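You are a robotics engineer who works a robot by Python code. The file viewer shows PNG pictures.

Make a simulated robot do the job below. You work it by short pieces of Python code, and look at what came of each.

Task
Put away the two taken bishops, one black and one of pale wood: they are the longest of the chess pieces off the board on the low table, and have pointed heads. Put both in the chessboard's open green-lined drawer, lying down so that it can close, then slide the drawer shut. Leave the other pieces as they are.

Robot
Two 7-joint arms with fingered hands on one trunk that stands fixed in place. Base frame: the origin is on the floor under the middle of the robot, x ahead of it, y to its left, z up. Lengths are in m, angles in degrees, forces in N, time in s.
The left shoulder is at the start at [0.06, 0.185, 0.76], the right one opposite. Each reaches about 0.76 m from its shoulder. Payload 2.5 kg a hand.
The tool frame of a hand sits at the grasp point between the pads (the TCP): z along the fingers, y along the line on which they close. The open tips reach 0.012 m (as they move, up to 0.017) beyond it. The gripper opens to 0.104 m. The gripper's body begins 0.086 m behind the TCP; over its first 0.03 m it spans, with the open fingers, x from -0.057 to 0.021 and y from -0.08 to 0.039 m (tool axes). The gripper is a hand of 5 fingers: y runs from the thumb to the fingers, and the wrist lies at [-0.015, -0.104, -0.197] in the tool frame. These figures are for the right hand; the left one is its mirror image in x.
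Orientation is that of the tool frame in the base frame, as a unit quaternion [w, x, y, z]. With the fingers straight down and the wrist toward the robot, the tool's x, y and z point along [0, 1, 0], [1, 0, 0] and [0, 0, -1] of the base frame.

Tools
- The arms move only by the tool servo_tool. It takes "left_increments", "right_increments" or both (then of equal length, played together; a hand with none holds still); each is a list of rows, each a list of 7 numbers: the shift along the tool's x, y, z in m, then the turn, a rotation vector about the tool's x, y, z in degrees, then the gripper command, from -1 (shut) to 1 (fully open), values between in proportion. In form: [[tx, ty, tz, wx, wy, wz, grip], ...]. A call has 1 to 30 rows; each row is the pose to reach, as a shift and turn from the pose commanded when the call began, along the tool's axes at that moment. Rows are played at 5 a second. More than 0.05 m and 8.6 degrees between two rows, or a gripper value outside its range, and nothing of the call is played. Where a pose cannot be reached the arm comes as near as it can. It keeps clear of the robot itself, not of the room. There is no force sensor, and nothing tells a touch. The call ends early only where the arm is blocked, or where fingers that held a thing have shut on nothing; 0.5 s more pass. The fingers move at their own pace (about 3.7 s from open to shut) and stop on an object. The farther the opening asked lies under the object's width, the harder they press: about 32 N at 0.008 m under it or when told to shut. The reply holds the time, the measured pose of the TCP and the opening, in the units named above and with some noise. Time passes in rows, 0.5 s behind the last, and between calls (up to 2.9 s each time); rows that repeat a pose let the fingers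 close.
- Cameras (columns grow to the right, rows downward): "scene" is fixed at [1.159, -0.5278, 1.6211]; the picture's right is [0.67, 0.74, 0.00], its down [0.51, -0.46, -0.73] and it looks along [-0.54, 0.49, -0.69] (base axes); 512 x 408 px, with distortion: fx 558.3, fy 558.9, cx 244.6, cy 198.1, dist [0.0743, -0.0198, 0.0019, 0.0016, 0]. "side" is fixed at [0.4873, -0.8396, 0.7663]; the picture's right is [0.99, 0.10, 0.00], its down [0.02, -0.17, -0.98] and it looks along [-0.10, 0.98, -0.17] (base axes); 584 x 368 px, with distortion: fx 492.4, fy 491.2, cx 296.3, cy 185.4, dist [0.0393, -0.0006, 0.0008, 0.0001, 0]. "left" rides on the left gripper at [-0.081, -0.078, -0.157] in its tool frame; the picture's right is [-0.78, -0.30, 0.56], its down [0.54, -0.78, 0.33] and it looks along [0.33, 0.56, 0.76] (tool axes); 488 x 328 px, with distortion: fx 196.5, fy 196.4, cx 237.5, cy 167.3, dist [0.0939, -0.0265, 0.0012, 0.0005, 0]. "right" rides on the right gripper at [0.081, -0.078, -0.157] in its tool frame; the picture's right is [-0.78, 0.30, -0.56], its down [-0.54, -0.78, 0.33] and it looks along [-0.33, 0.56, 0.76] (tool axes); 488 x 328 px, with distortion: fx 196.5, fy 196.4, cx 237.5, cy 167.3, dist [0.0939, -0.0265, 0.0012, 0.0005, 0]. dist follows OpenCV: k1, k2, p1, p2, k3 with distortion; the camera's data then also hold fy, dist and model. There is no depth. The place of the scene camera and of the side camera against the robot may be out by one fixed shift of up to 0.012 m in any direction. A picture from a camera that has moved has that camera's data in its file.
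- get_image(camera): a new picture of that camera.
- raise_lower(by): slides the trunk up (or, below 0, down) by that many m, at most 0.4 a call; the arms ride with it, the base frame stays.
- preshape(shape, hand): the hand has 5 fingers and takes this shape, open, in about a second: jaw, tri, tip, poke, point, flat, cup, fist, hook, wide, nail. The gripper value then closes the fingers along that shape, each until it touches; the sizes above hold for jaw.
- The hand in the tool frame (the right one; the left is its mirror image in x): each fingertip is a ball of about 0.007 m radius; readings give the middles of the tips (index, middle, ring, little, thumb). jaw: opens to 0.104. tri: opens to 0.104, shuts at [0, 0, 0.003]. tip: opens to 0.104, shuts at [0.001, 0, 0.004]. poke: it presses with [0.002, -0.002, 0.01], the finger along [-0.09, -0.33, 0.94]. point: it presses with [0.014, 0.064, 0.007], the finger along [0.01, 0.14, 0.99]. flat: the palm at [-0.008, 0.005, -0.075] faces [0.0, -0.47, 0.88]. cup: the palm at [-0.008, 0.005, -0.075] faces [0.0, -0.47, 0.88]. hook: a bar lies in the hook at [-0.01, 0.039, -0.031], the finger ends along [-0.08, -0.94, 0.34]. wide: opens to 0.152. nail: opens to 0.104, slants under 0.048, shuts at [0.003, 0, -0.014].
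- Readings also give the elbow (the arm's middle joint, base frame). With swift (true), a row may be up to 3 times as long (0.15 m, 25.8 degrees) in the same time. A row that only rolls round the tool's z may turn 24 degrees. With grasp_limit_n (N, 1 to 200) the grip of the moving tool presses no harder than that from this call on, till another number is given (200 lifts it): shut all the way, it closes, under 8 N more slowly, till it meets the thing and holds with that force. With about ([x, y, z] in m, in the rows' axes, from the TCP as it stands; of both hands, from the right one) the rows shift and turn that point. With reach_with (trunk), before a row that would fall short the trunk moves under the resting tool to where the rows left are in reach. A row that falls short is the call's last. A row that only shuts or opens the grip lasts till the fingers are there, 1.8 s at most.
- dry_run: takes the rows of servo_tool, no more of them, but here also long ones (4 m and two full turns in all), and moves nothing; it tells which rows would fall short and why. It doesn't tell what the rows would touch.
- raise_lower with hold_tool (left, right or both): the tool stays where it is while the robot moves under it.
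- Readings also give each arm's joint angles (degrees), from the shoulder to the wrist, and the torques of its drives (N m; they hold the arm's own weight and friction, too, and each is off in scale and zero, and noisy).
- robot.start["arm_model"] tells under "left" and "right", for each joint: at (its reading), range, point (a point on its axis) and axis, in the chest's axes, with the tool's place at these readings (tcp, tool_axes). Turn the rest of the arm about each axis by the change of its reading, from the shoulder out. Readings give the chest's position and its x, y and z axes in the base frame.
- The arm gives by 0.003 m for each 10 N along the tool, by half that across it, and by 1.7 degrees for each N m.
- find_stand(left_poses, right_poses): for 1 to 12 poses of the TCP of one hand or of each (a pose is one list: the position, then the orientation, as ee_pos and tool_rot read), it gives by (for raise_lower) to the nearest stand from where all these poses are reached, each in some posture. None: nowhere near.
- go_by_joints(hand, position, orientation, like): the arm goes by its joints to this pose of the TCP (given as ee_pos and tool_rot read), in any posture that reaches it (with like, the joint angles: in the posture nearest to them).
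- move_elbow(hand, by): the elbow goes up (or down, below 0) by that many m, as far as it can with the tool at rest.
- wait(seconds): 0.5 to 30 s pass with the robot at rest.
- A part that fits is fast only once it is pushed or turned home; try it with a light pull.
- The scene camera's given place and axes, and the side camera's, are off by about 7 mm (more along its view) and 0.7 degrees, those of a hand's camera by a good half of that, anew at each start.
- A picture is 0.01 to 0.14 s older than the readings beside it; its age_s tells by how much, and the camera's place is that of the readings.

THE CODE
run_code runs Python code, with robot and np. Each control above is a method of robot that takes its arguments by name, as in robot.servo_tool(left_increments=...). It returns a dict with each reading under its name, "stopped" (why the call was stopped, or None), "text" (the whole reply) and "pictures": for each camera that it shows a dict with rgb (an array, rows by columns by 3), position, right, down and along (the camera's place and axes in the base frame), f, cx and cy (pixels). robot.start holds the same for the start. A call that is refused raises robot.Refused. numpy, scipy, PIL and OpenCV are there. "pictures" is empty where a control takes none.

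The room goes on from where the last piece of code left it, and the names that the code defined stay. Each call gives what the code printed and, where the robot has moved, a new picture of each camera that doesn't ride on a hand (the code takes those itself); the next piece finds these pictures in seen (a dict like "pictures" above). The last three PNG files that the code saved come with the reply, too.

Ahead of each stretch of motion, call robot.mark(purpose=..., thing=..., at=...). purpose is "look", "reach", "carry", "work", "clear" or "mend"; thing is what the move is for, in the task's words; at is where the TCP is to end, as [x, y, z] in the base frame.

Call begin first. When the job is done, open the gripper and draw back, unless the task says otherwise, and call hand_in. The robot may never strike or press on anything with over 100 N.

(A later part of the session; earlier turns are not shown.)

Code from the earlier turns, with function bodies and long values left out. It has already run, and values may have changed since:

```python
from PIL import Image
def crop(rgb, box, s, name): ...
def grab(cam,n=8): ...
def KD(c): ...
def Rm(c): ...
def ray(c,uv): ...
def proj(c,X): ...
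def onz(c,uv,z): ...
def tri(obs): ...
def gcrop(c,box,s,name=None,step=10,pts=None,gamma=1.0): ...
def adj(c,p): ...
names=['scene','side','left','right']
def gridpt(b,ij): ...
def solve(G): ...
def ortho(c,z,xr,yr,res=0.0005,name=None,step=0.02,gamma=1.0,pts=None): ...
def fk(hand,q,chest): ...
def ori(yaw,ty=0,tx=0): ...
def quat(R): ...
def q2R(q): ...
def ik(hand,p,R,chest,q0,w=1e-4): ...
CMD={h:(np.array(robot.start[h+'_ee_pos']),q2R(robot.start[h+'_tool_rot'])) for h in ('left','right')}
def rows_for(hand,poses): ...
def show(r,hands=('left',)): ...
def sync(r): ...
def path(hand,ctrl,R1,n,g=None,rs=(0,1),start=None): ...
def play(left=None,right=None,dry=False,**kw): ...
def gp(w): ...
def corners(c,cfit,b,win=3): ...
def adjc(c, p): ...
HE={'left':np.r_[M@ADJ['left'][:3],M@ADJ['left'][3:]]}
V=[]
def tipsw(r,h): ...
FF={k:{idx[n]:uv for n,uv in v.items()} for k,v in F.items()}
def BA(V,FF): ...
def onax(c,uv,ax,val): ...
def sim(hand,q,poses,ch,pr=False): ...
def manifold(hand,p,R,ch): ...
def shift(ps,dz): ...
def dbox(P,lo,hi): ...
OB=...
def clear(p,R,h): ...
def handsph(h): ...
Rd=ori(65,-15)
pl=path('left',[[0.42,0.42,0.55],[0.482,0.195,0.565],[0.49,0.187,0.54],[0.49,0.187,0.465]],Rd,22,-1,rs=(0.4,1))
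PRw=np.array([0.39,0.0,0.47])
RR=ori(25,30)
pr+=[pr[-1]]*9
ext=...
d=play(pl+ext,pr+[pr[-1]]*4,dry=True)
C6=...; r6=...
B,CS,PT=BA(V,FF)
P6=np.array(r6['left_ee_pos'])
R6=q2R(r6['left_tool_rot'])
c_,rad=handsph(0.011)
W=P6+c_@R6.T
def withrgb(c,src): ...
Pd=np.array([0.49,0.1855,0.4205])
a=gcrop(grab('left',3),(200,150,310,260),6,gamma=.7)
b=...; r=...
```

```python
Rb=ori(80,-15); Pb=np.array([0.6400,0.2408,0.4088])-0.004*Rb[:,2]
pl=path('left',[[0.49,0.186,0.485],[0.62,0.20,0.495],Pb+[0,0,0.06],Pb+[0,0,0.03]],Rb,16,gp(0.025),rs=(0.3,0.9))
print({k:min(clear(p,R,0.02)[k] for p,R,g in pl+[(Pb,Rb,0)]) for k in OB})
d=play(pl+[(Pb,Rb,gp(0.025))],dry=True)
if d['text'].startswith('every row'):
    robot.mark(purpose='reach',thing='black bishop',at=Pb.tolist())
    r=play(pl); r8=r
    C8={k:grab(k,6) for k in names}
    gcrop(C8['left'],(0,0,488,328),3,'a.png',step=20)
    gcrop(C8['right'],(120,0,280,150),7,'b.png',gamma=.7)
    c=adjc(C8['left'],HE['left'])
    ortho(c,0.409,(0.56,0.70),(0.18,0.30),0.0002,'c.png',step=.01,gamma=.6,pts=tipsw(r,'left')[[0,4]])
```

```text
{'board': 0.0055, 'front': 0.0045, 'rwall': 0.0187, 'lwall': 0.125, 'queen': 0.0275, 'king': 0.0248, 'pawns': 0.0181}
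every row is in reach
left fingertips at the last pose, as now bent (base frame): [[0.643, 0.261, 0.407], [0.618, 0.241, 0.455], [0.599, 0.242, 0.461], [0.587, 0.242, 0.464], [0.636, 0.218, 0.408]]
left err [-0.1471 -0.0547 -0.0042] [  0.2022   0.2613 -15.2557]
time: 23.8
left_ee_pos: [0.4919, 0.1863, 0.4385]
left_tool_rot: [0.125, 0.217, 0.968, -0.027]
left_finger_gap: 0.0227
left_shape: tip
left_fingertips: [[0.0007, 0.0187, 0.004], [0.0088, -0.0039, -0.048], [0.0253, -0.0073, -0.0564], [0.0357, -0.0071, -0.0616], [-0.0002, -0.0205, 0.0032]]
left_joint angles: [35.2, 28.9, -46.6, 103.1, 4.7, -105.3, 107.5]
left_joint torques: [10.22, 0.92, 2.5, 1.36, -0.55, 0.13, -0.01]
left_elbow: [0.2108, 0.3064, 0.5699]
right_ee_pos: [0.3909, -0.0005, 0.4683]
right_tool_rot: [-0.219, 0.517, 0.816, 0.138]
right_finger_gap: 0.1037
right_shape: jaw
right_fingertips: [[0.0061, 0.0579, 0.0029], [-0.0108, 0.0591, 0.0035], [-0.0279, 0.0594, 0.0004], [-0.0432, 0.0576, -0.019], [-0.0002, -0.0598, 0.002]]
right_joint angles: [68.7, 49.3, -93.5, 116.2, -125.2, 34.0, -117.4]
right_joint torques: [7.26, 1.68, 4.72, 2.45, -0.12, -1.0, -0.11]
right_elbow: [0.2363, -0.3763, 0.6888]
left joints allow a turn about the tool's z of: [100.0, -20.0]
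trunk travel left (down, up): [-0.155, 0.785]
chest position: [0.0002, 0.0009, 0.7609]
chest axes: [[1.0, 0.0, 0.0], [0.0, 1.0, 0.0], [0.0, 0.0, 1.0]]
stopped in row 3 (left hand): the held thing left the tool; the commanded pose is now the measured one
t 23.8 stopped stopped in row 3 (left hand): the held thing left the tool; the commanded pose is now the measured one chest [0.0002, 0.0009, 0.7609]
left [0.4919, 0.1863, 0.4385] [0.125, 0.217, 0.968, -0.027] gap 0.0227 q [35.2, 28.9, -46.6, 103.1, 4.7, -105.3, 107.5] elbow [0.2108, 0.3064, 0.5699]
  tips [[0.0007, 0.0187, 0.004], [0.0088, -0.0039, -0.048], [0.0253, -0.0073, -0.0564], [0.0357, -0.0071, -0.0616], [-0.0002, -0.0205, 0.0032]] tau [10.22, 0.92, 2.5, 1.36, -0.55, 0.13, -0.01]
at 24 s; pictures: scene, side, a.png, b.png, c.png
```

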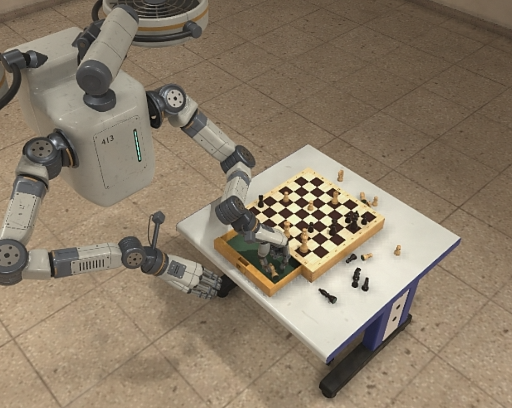

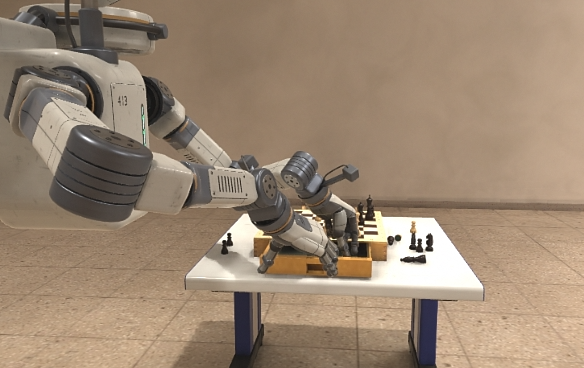

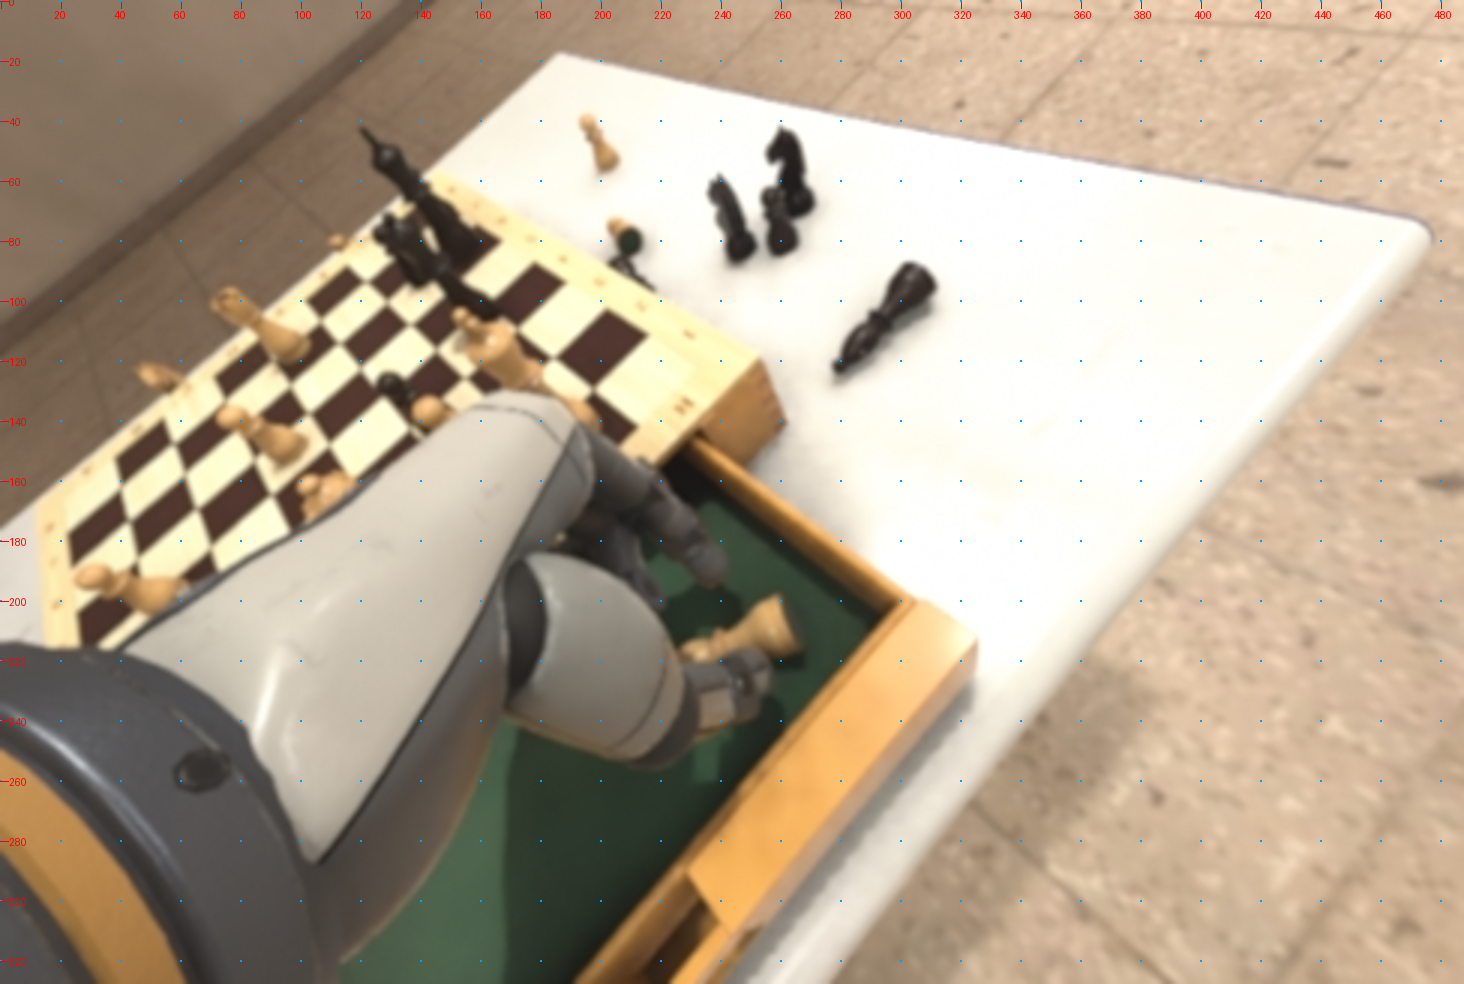

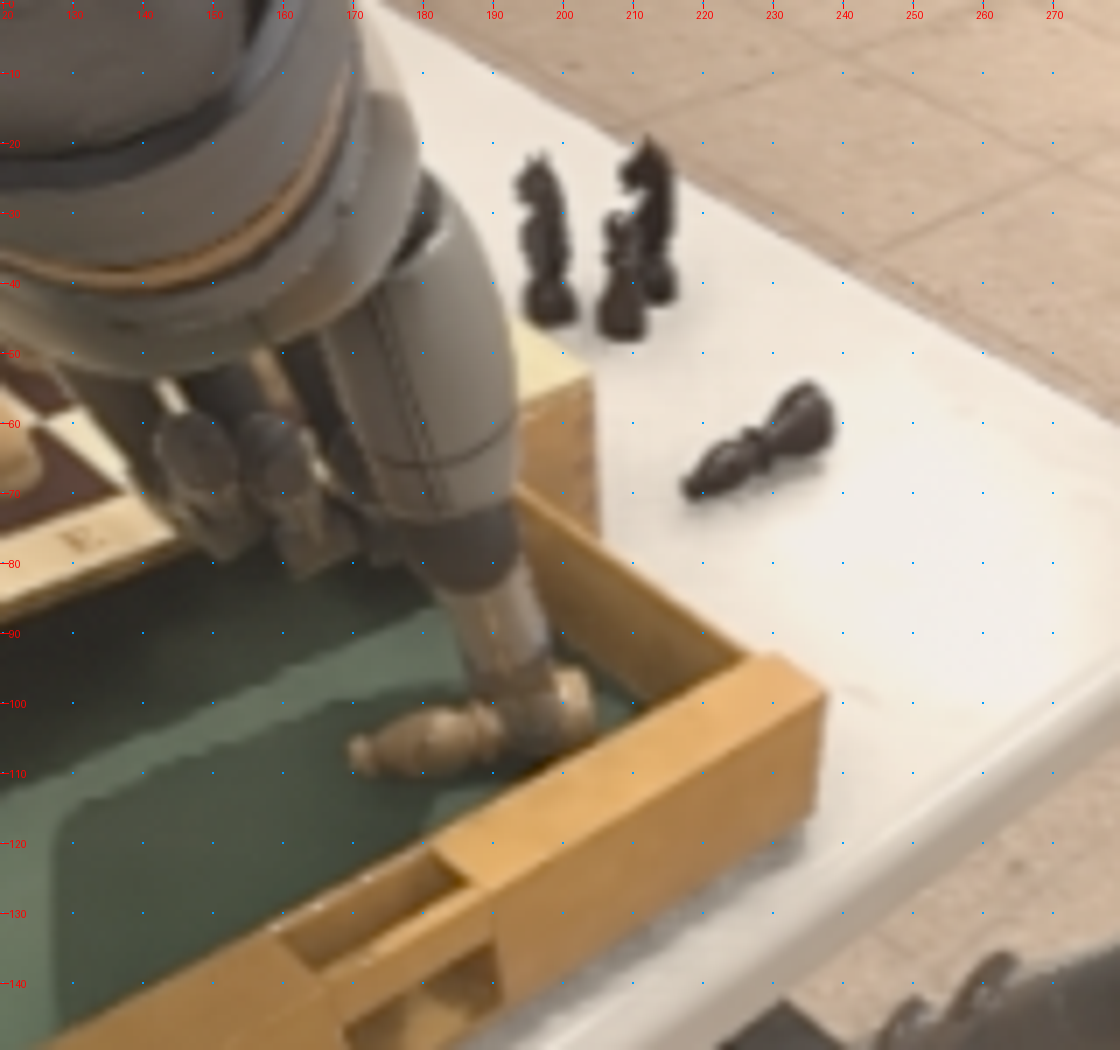

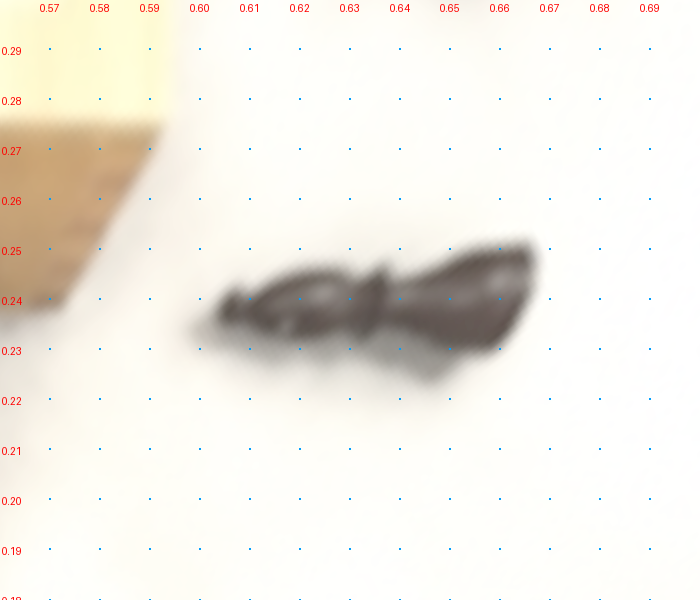

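```python
pl=path('left',[[0.494,0.186,0.485],[0.62,0.20,0.495],Pb+[0,0,0.06],Pb+[0,0,0.03]],Rb,14,gp(0.025),rs=(0.25,0.9))
print({k:min(clear(p,R,0.02)[k] for p,R,g in pl+[(Pb,Rb,0)]) for k in OB})
d=play(pl+[(Pb,Rb,gp(0.025))],dry=True)
if d['text'].startswith('every row'):
    robot.mark(purpose='reach',thing='black bishop',at=Pb.tolist())
    r=play(pl); r8=r
    C8={k:grab(k,6) for k in names}
    gcrop(C8['left'],(0,0,488,328),3,'a.png',step=20)
    gcrop(C8['right'],(120,0,280,150),7,'b.png',gamma=.7)
    c=adjc(C8['left'],HE['left'])
    ortho(c,0.409,(0.56,0.70),(0.18,0.30),0.0002,'c.png',step=.01,gamma=.6,pts=tipsw(r,'left')[[0,4]])
```

```text
{'board': 0.0055, 'front': 0.0119, 'rwall': 0.0195, 'lwall': 0.1341, 'queen': 0.0272, 'king': 0.0256, 'pawns': 0.0181}
every row is in reach
left fingertips at the last pose, as now bent (base frame): [[0.643, 0.26, 0.409], [0.617, 0.241, 0.457], [0.599, 0.241, 0.46], [0.587, 0.242, 0.463], [0.636, 0.221, 0.41]]
left err [-0.0005  0.0001 -0.0025] [-0.1742  0.0235 -0.0877]
t 27.0 stopped None chest [0.0002, 0.0009, 0.7609]
left [0.6385, 0.2411, 0.4402] [0.13, 0.087, 0.988, -0.013] gap 0.0235 q [61.7, 8.5, -42.1, 37.3, 1.3, -81.9, 104.3] elbow [0.3055, 0.2132, 0.6474]
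  tips [[0.0007, 0.0187, 0.004], [0.0077, -0.0034, -0.0468], [0.0253, -0.0073, -0.0564], [0.0357, -0.0071, -0.0616], [-0.0002, -0.0205, 0.0032]] tau [16.05, 0.34, 0.89, 1.79, -0.57, 0.12, 0.04]
at 27 s; pictures: scene, side, a.png, b.png, c.png
```

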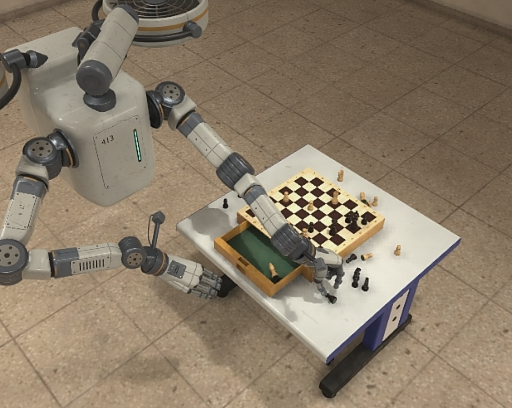

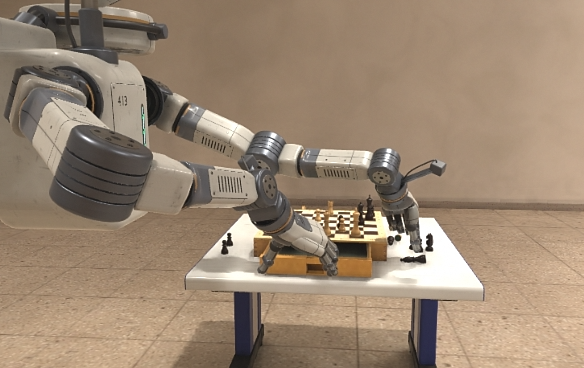

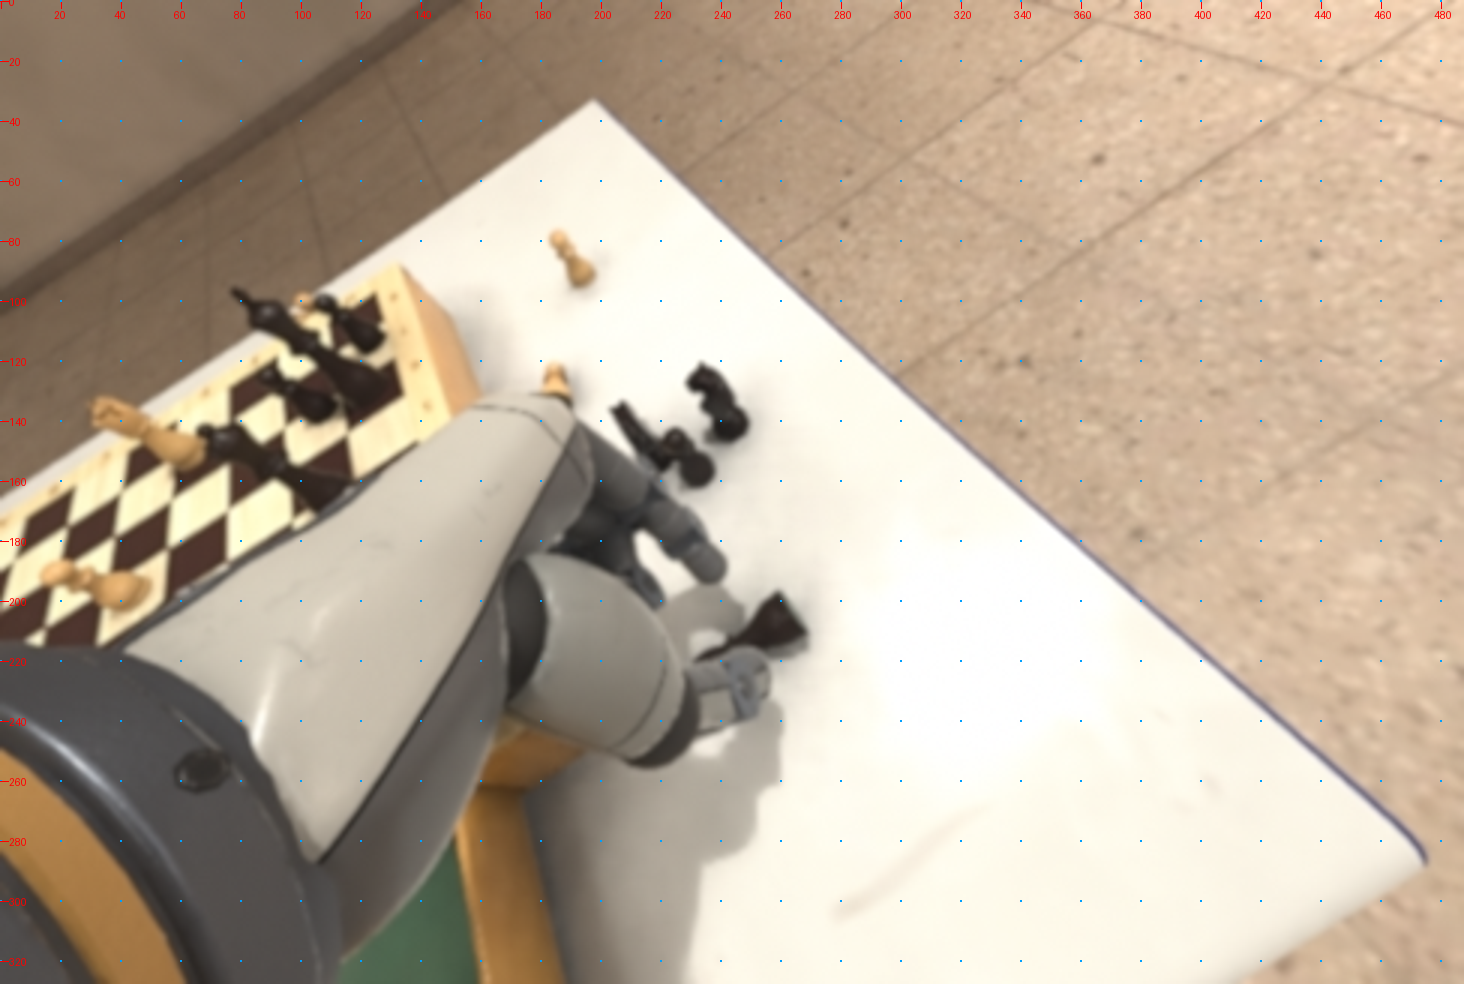

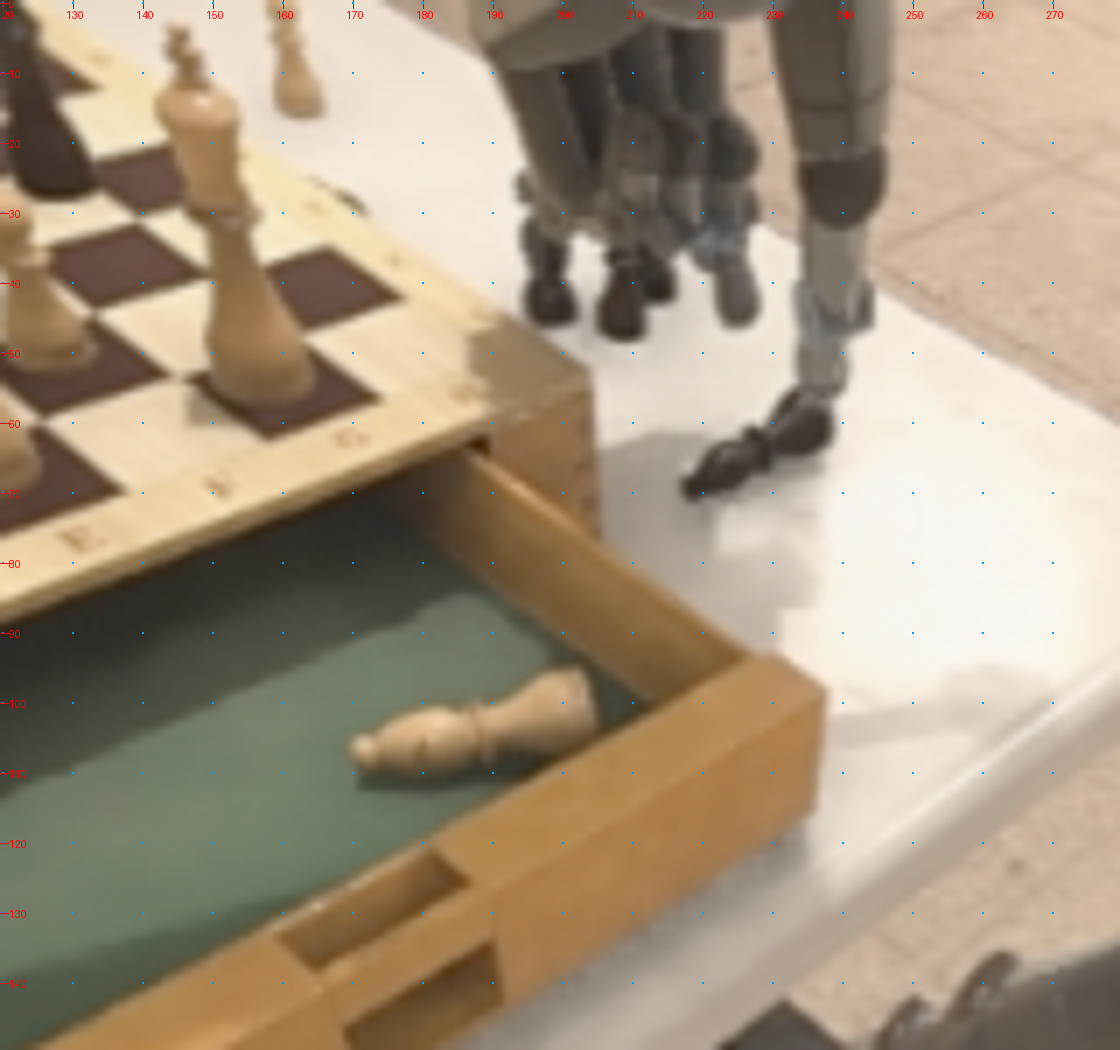

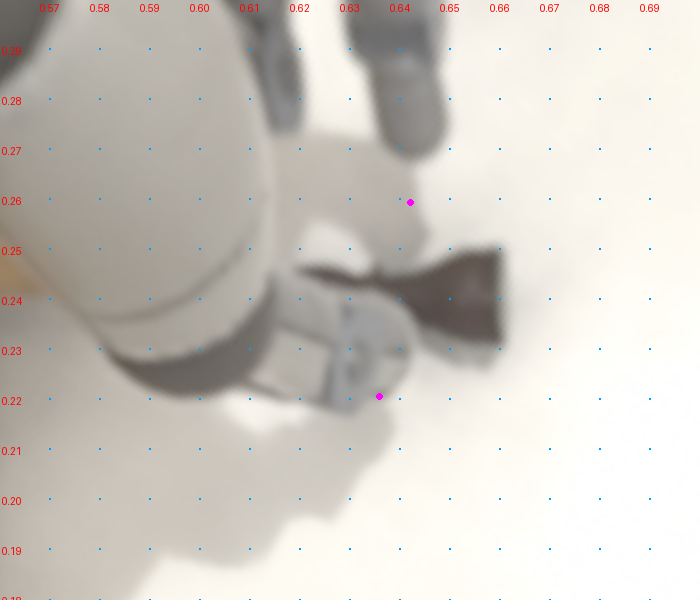

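```python
T8=tipsw(r8,'left'); print(proj(CS[4],T8[[0,4]]),proj(CS[0],T8[[0,4]]),proj(CS[7],T8[[0,4]]))
Pb2=CMD['left'][0]+[0.001,0,-0.0275]
r=play(path('left',[Pb2],Rb,5)); r9=r
C9={k:grab(k,6) for k in names}
a=gcrop(C9['left'],(190,150,290,250),7,gamma=.6,name='a.png')
gcrop(C9['right'],(170,10,260,90),10,'b.png',gamma=.7)
gcrop(C9['side'],(370,195,445,275),11,'c.png',gamma=.7)
```

```text
[[416.0472 244.3726]
 [415.5903 248.8418]] [[334.7467 286.2712]
 [323.0805 292.6378]] [[224.4542  44.2839]
 [236.3686  53.1531]]
left err [-0.0018  0.0005 -0.0005] [-0.0512  0.1268 -0.0741]
t 28.3 stopped None chest [0.0002, 0.0009, 0.7609]
left [0.6382, 0.2415, 0.4147] [0.129, 0.087, 0.988, -0.012] gap 0.0235 q [61.7, 6.0, -42.5, 29.4, 0.2, -75.8, 106.1] elbow [0.3079, 0.1999, 0.6444]
  tips [[0.0007, 0.0187, 0.004], [0.0077, -0.0034, -0.0468], [0.0253, -0.0073, -0.0564], [0.0357, -0.0071, -0.0616], [-0.0002, -0.0205, 0.0032]] tau [16.13, 0.21, 0.79, 1.53, -0.57, 0.25, 0.03]
at 28 s; pictures: scene, side, a.png, b.png, c.png
```

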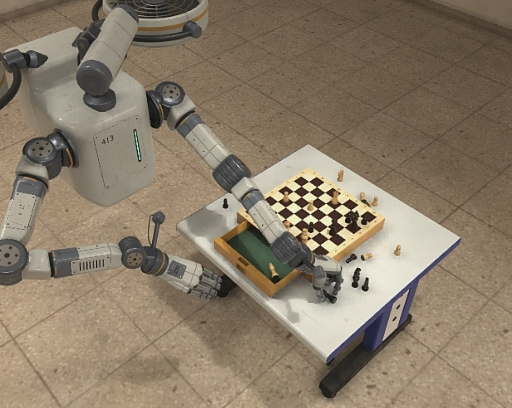

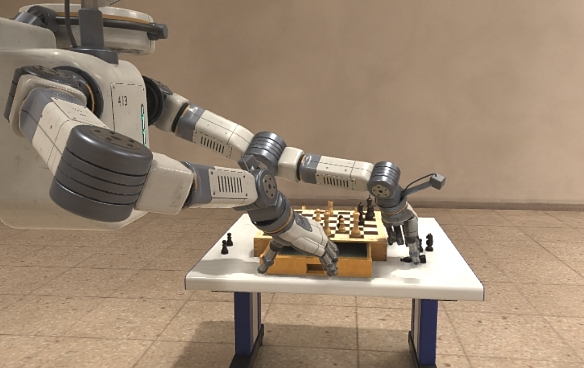

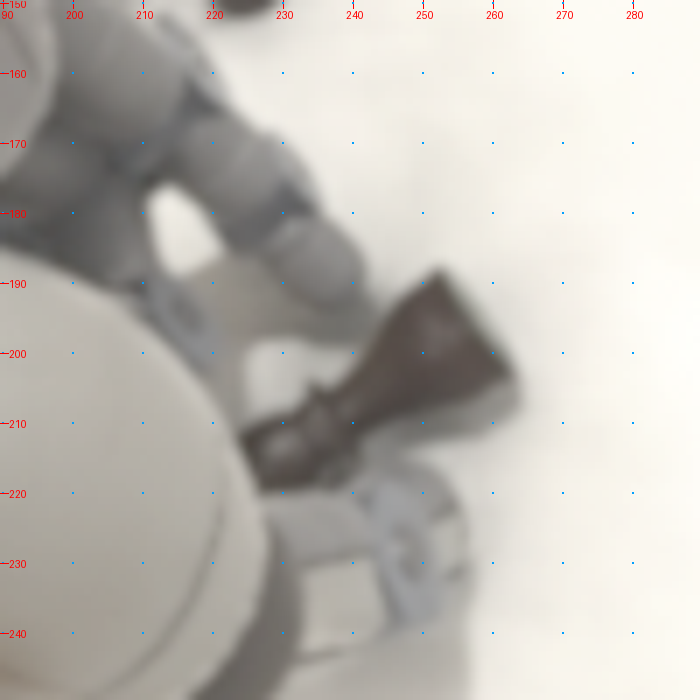

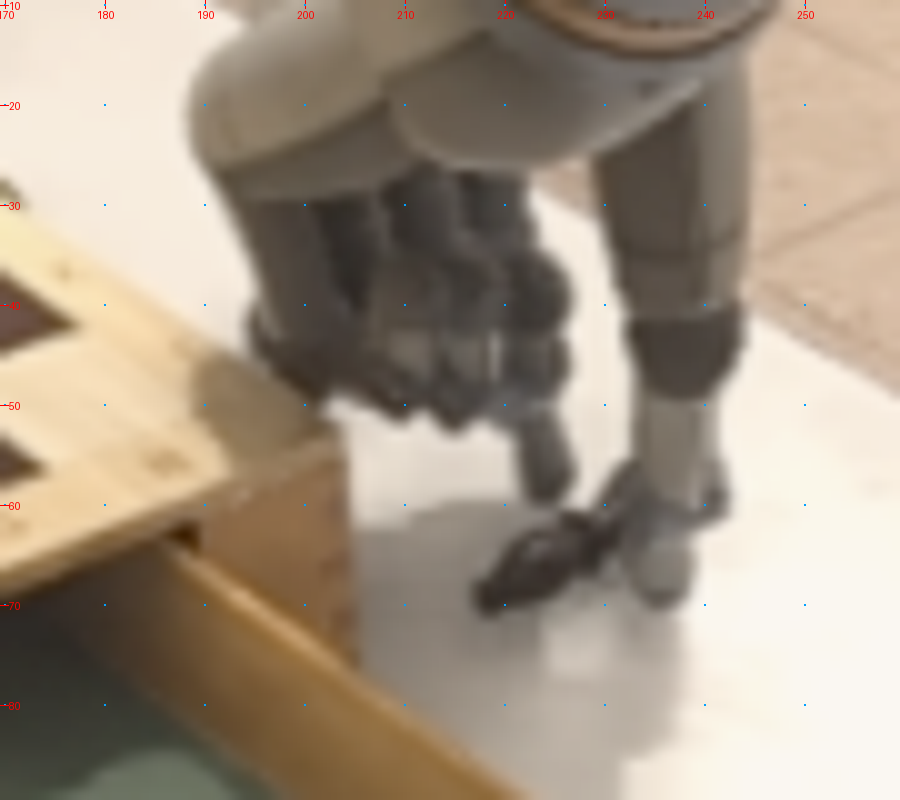

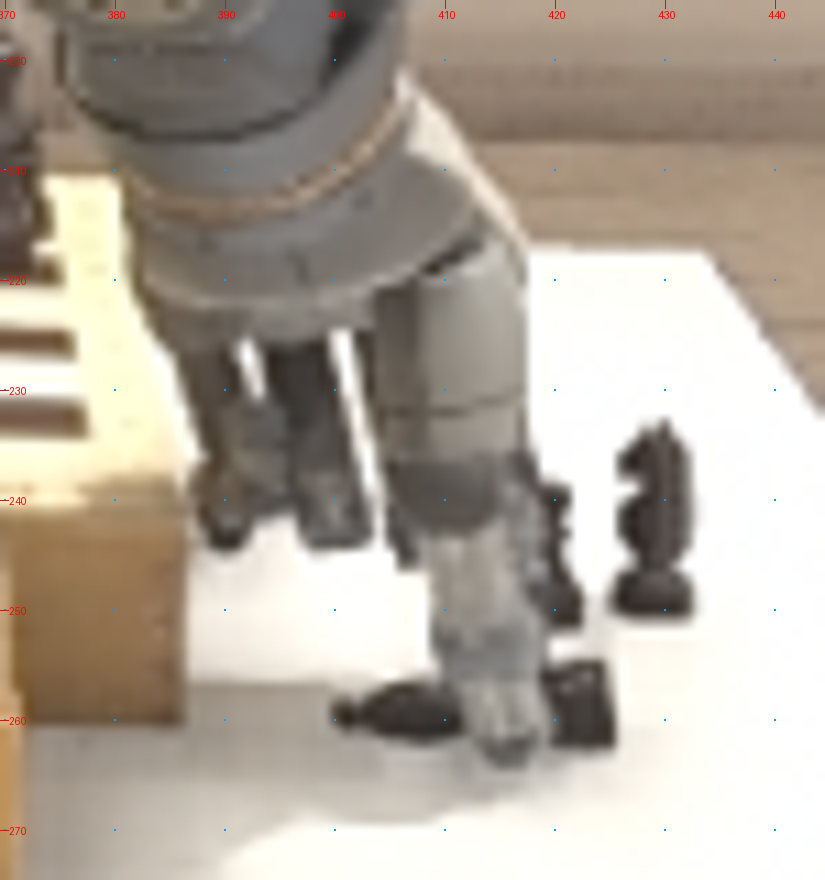

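```python
Pb3=Pb2+[0.0012,-0.0005,-0.0022]
r=play([(Pb3,Rb,gp(0.025)),(Pb3,Rb,-1)],grasp_limit_n=7)
a=gcrop(grab('left',3),(190,150,290,250),7,gamma=.6)
tp=np.array(r['left_fingertips']); dd=np.linalg.norm(tp[0]-tp[4]); print(dd)
if 0.019<dd<0.027 and r['stopped'] is None:
    robot.mark(purpose='carry',thing='black bishop',at=[0.415,0.186,0.4205])
    r=play(path('left',[Pb3+[0,-0.002,0.04]],Rb,6,-1)); r10=r
    C10={k:grab(k,4) for k in names}
    b=gcrop(C10['left'],(190,150,290,250),7,gamma=.6); Image.fromarray(np.hstack([a,b])).save('a.png')
    gcrop(C10['right'],(170,0,260,90),10,'b.png',gamma=.7)
    gcrop(C10['side'],(370,195,445,275),11,'c.png',gamma=.7)
else: a.save('a.png')
```

```text
left err [-0.0008 -0.0001 -0.0002] [-0.0512  0.1268 -0.0741]
t 29.9 stopped None chest [0.0002, 0.0009, 0.7609]
left [0.6404, 0.2404, 0.4128] [0.129, 0.087, 0.988, -0.012] gap 0.0049 q [62.2, 5.3, -42.5, 27.5, 0.1, -74.7, 106.3] elbow [0.3056, 0.1961, 0.646]
  tips [[-0.001, 0.0092, 0.004], [0.0076, -0.0026, -0.0529], [0.0237, -0.007, -0.061], [0.0363, -0.008, -0.0672], [0.0002, -0.0121, 0.003]] tau [15.81, 0.32, 0.75, 1.65, -0.53, 0.17, 0.02]
0.021357200191036277
left err [-0.0011 -0.0006 -0.0001] [-0.0512  0.1268 -0.0741]
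t 31.5 stopped None chest [0.0002, 0.0009, 0.7609]
left [0.6401, 0.2379, 0.4529] [0.129, 0.087, 0.988, -0.012] gap 0.0049 q [62.5, 8.2, -41.2, 38.0, 0.7, -83.4, 103.5] elbow [0.3065, 0.2107, 0.6483]
  tips [[-0.001, 0.0092, 0.004], [0.0084, -0.0017, -0.0577], [0.0245, -0.0034, -0.0664], [0.0375, -0.0052, -0.0712], [0.0002, -0.0121, 0.003]] tau [16.04, 0.9, 1.08, 1.74, -0.56, 0.14, 0.0]
at 32 s; pictures: scene, side, a.png, b.png, c.png
```

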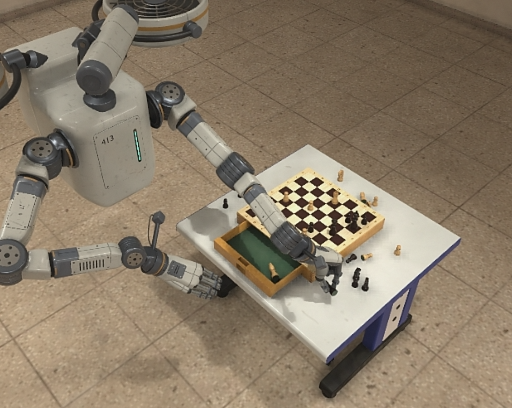

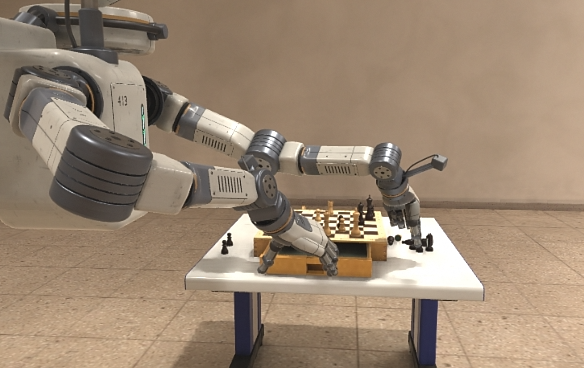

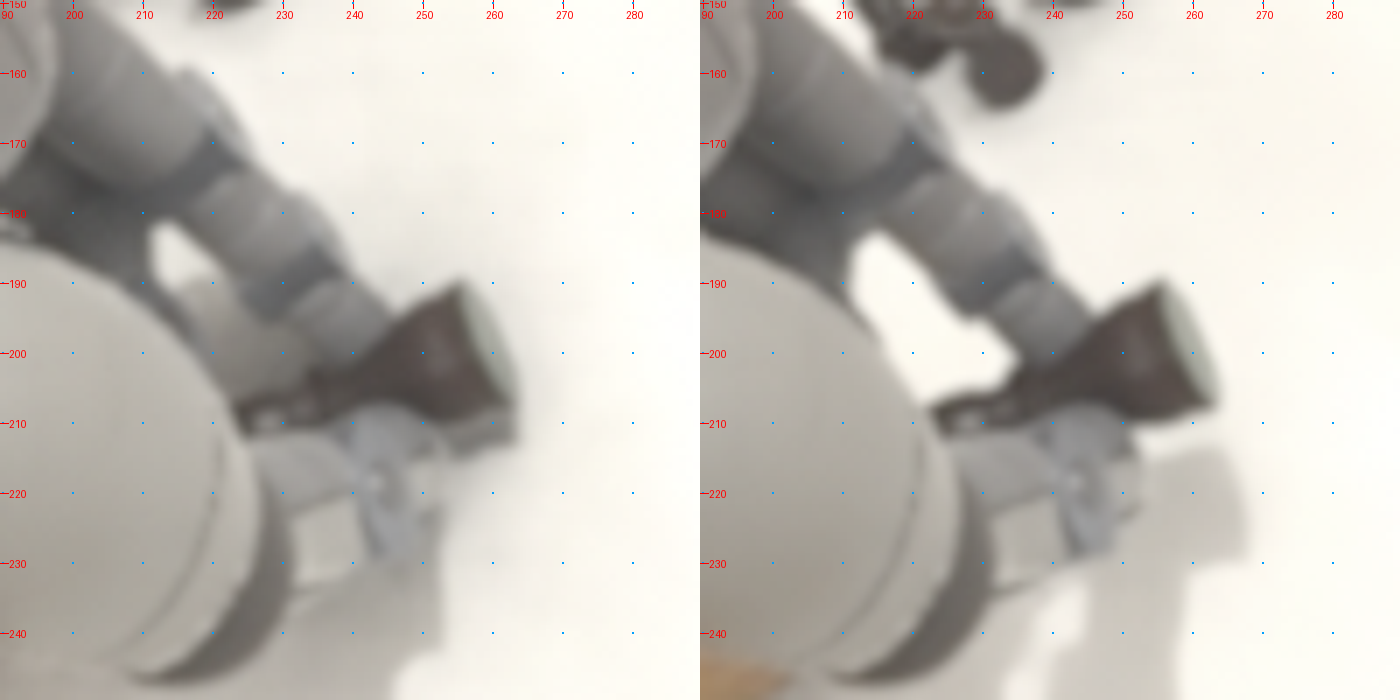

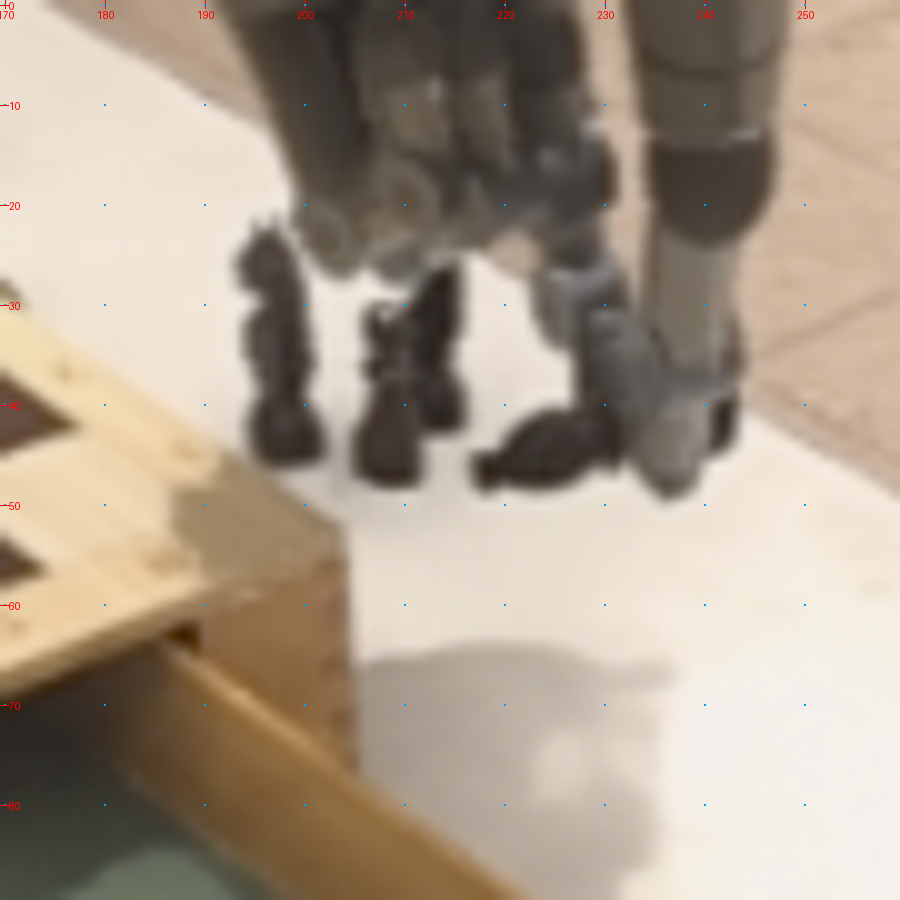

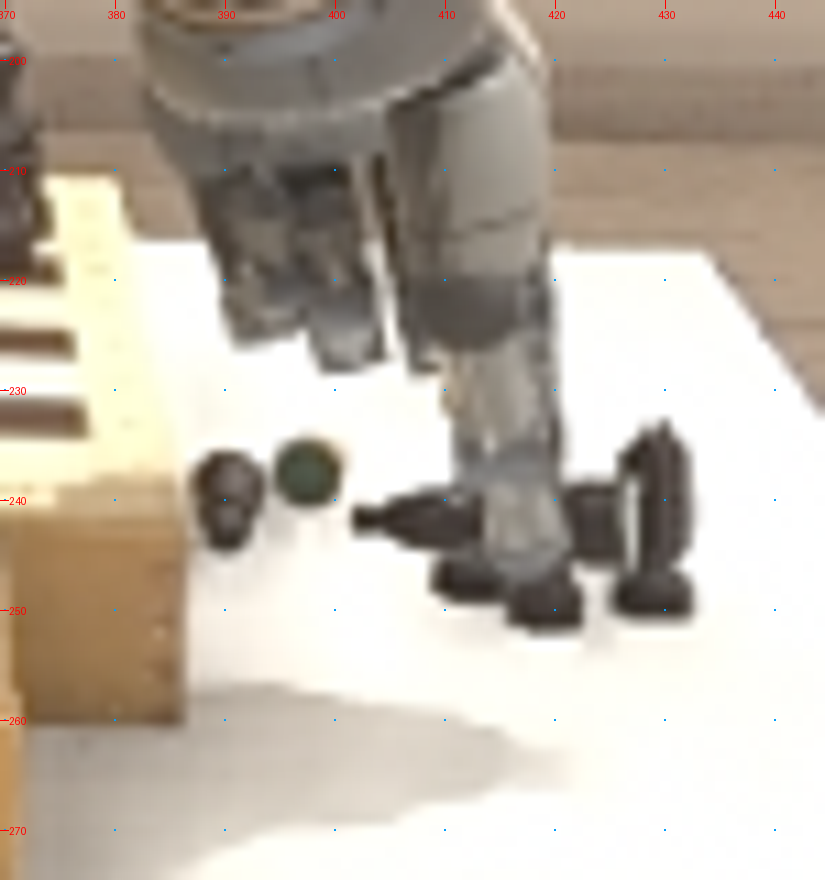

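```python
Pd2=np.array([0.422,0.1865,0.4200])
pl=path('left',[[0.625,0.195,0.478],[0.53,0.187,0.478],[0.422,0.1865,0.478],[0.422,0.1865,0.45],Pd2],Rd,19,-1,rs=(0.1,0.65))
print({k:min(clear(p,R,0.012)[k] for p,R,g in pl) for k in OB})
qq=sim('left',np.array(r10['left_joint angles']),pl,np.array(r10['chest position']),True)
d=play(pl,dry=True)
if d['text'].startswith('every row') and fk('left',qq,np.array(r10['chest position']))[2][3][2]>0.535:
    robot.mark(purpose='carry',thing='black bishop',at=Pd2.tolist())
    r=play(pl); r11=r
    C11={k:grab(k,3) for k in names}
    gcrop(C11['left'],(190,110,340,260),6,'a.png',gamma=.6)
    gcrop(C11['right'],(20,10,250,210),5,'b.png',gamma=.7)
```

```text
{'board': 0.0078, 'front': 0.0104, 'rwall': 0.0271, 'lwall': 0.0605, 'queen': 0.0318, 'king': 0.0307, 'pawns': 0.0408}
[0.64  0.237 0.454] [ 62.   8. -41.  38.   0. -84. 104.] 0.0 elb [0.306 0.21  0.649]
[0.638 0.231 0.457] [ 62.   8. -41.  40.   0. -85. 104.] 0.0001 elb [0.305 0.211 0.647]
[0.634 0.223 0.462] [ 61.   8. -42.  44.   0. -88. 104.] 0.0002 elb [0.302 0.212 0.643]
[0.626 0.213 0.468] [ 59.   9. -42.  50.   1. -92. 104.] 0.0002 elb [0.298 0.217 0.636]
[0.614 0.202 0.473] [ 57.  11. -42.  58.   1. -96. 104.] 0.0002 elb [0.292 0.224 0.626]
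[0.597 0.195 0.477] [  53.   13.  -42.   67.    1. -100.  103.] 0.0002 elb [0.283 0.235 0.615]
[0.576 0.191 0.478] [  50.   16.  -42.   77.    2. -103.  103.] 0.0002 elb [0.271 0.248 0.603]
[0.554 0.189 0.478] [  46.   19.  -42.   86.    2. -106.  103.] 0.0002 elb [0.258 0.262 0.592]
[0.531 0.188 0.478] [  43.   22.  -42.   94.    3. -108.  103.] 0.0001 elb [0.244 0.275 0.583]
[0.508 0.187 0.478] [  39.   25.  -42.  101.    3. -111.  103.] 0.0001 elb [0.231 0.287 0.576]
[0.485 0.187 0.478] [  36.   27.  -42.  108.    4. -113.  103.] 0.0001 elb [0.218 0.297 0.571]
[0.463 0.187 0.478] [  34.   30.  -43.  114.    5. -115.  105.] 0.0005 elb [0.206 0.308 0.568]
[0.442 0.187 0.476] [  38.   38.  -53.  119.   14. -115.  117.] 0.0022 elb [0.209 0.338 0.593]
[0.425 0.187 0.47 ] [  42.   41.  -60.  123.   18. -115.  124.] 0.0011 elb [0.21  0.352 0.608]
[0.422 0.186 0.454] [  40.   41.  -61.  122.   16. -113.  126.] 0.0 elb [0.205 0.351 0.603]
[0.422 0.186 0.44 ] [  39.   41.  -62.  120.   14. -111.  126.] 0.0 elb [0.201 0.351 0.599]
[0.422 0.186 0.429] [  38.   41.  -63.  119.   13. -109.  127.] 0.0 elb [0.199 0.35  0.596]
[0.422 0.186 0.422] [  37.   41.  -64.  118.   12. -108.  127.] 0.0 elb [0.197 0.35  0.595]
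[0.422 0.186 0.42 ] [  37.   41.  -64.  118.   12. -108.  127.] 0.0 elb [0.197 0.35  0.594]
every row is in reach
left fingertips at the last pose, as now bent (base frame): [[0.427, 0.194, 0.416], [0.4, 0.194, 0.474], [0.383, 0.2, 0.477], [0.37, 0.205, 0.479], [0.417, 0.175, 0.417]]
left err [ 0.0003 -0.0003  0.    ] [0.0647 0.2697 0.1734]
t 35.7 stopped None chest [-0.0006, -0.0007, 0.762]
left [0.4223, 0.1862, 0.42] [0.125, 0.213, 0.968, -0.028] gap 0.0049 q [37.1, 41.2, -63.9, 117.8, 12.6, -108.0, 127.3] elbow [0.1955, 0.3483, 0.5934]
  tips [[-0.001, 0.0092, 0.004], [0.0084, -0.0017, -0.0577], [0.0245, -0.0034, -0.0664], [0.0375, -0.0052, -0.0712], [0.0002, -0.0121, 0.003]] tau [7.36, 1.84, 2.49, 1.04, -0.47, 0.08, 0.01]
at 36 s; pictures: scene, side, a.png, b.png
```

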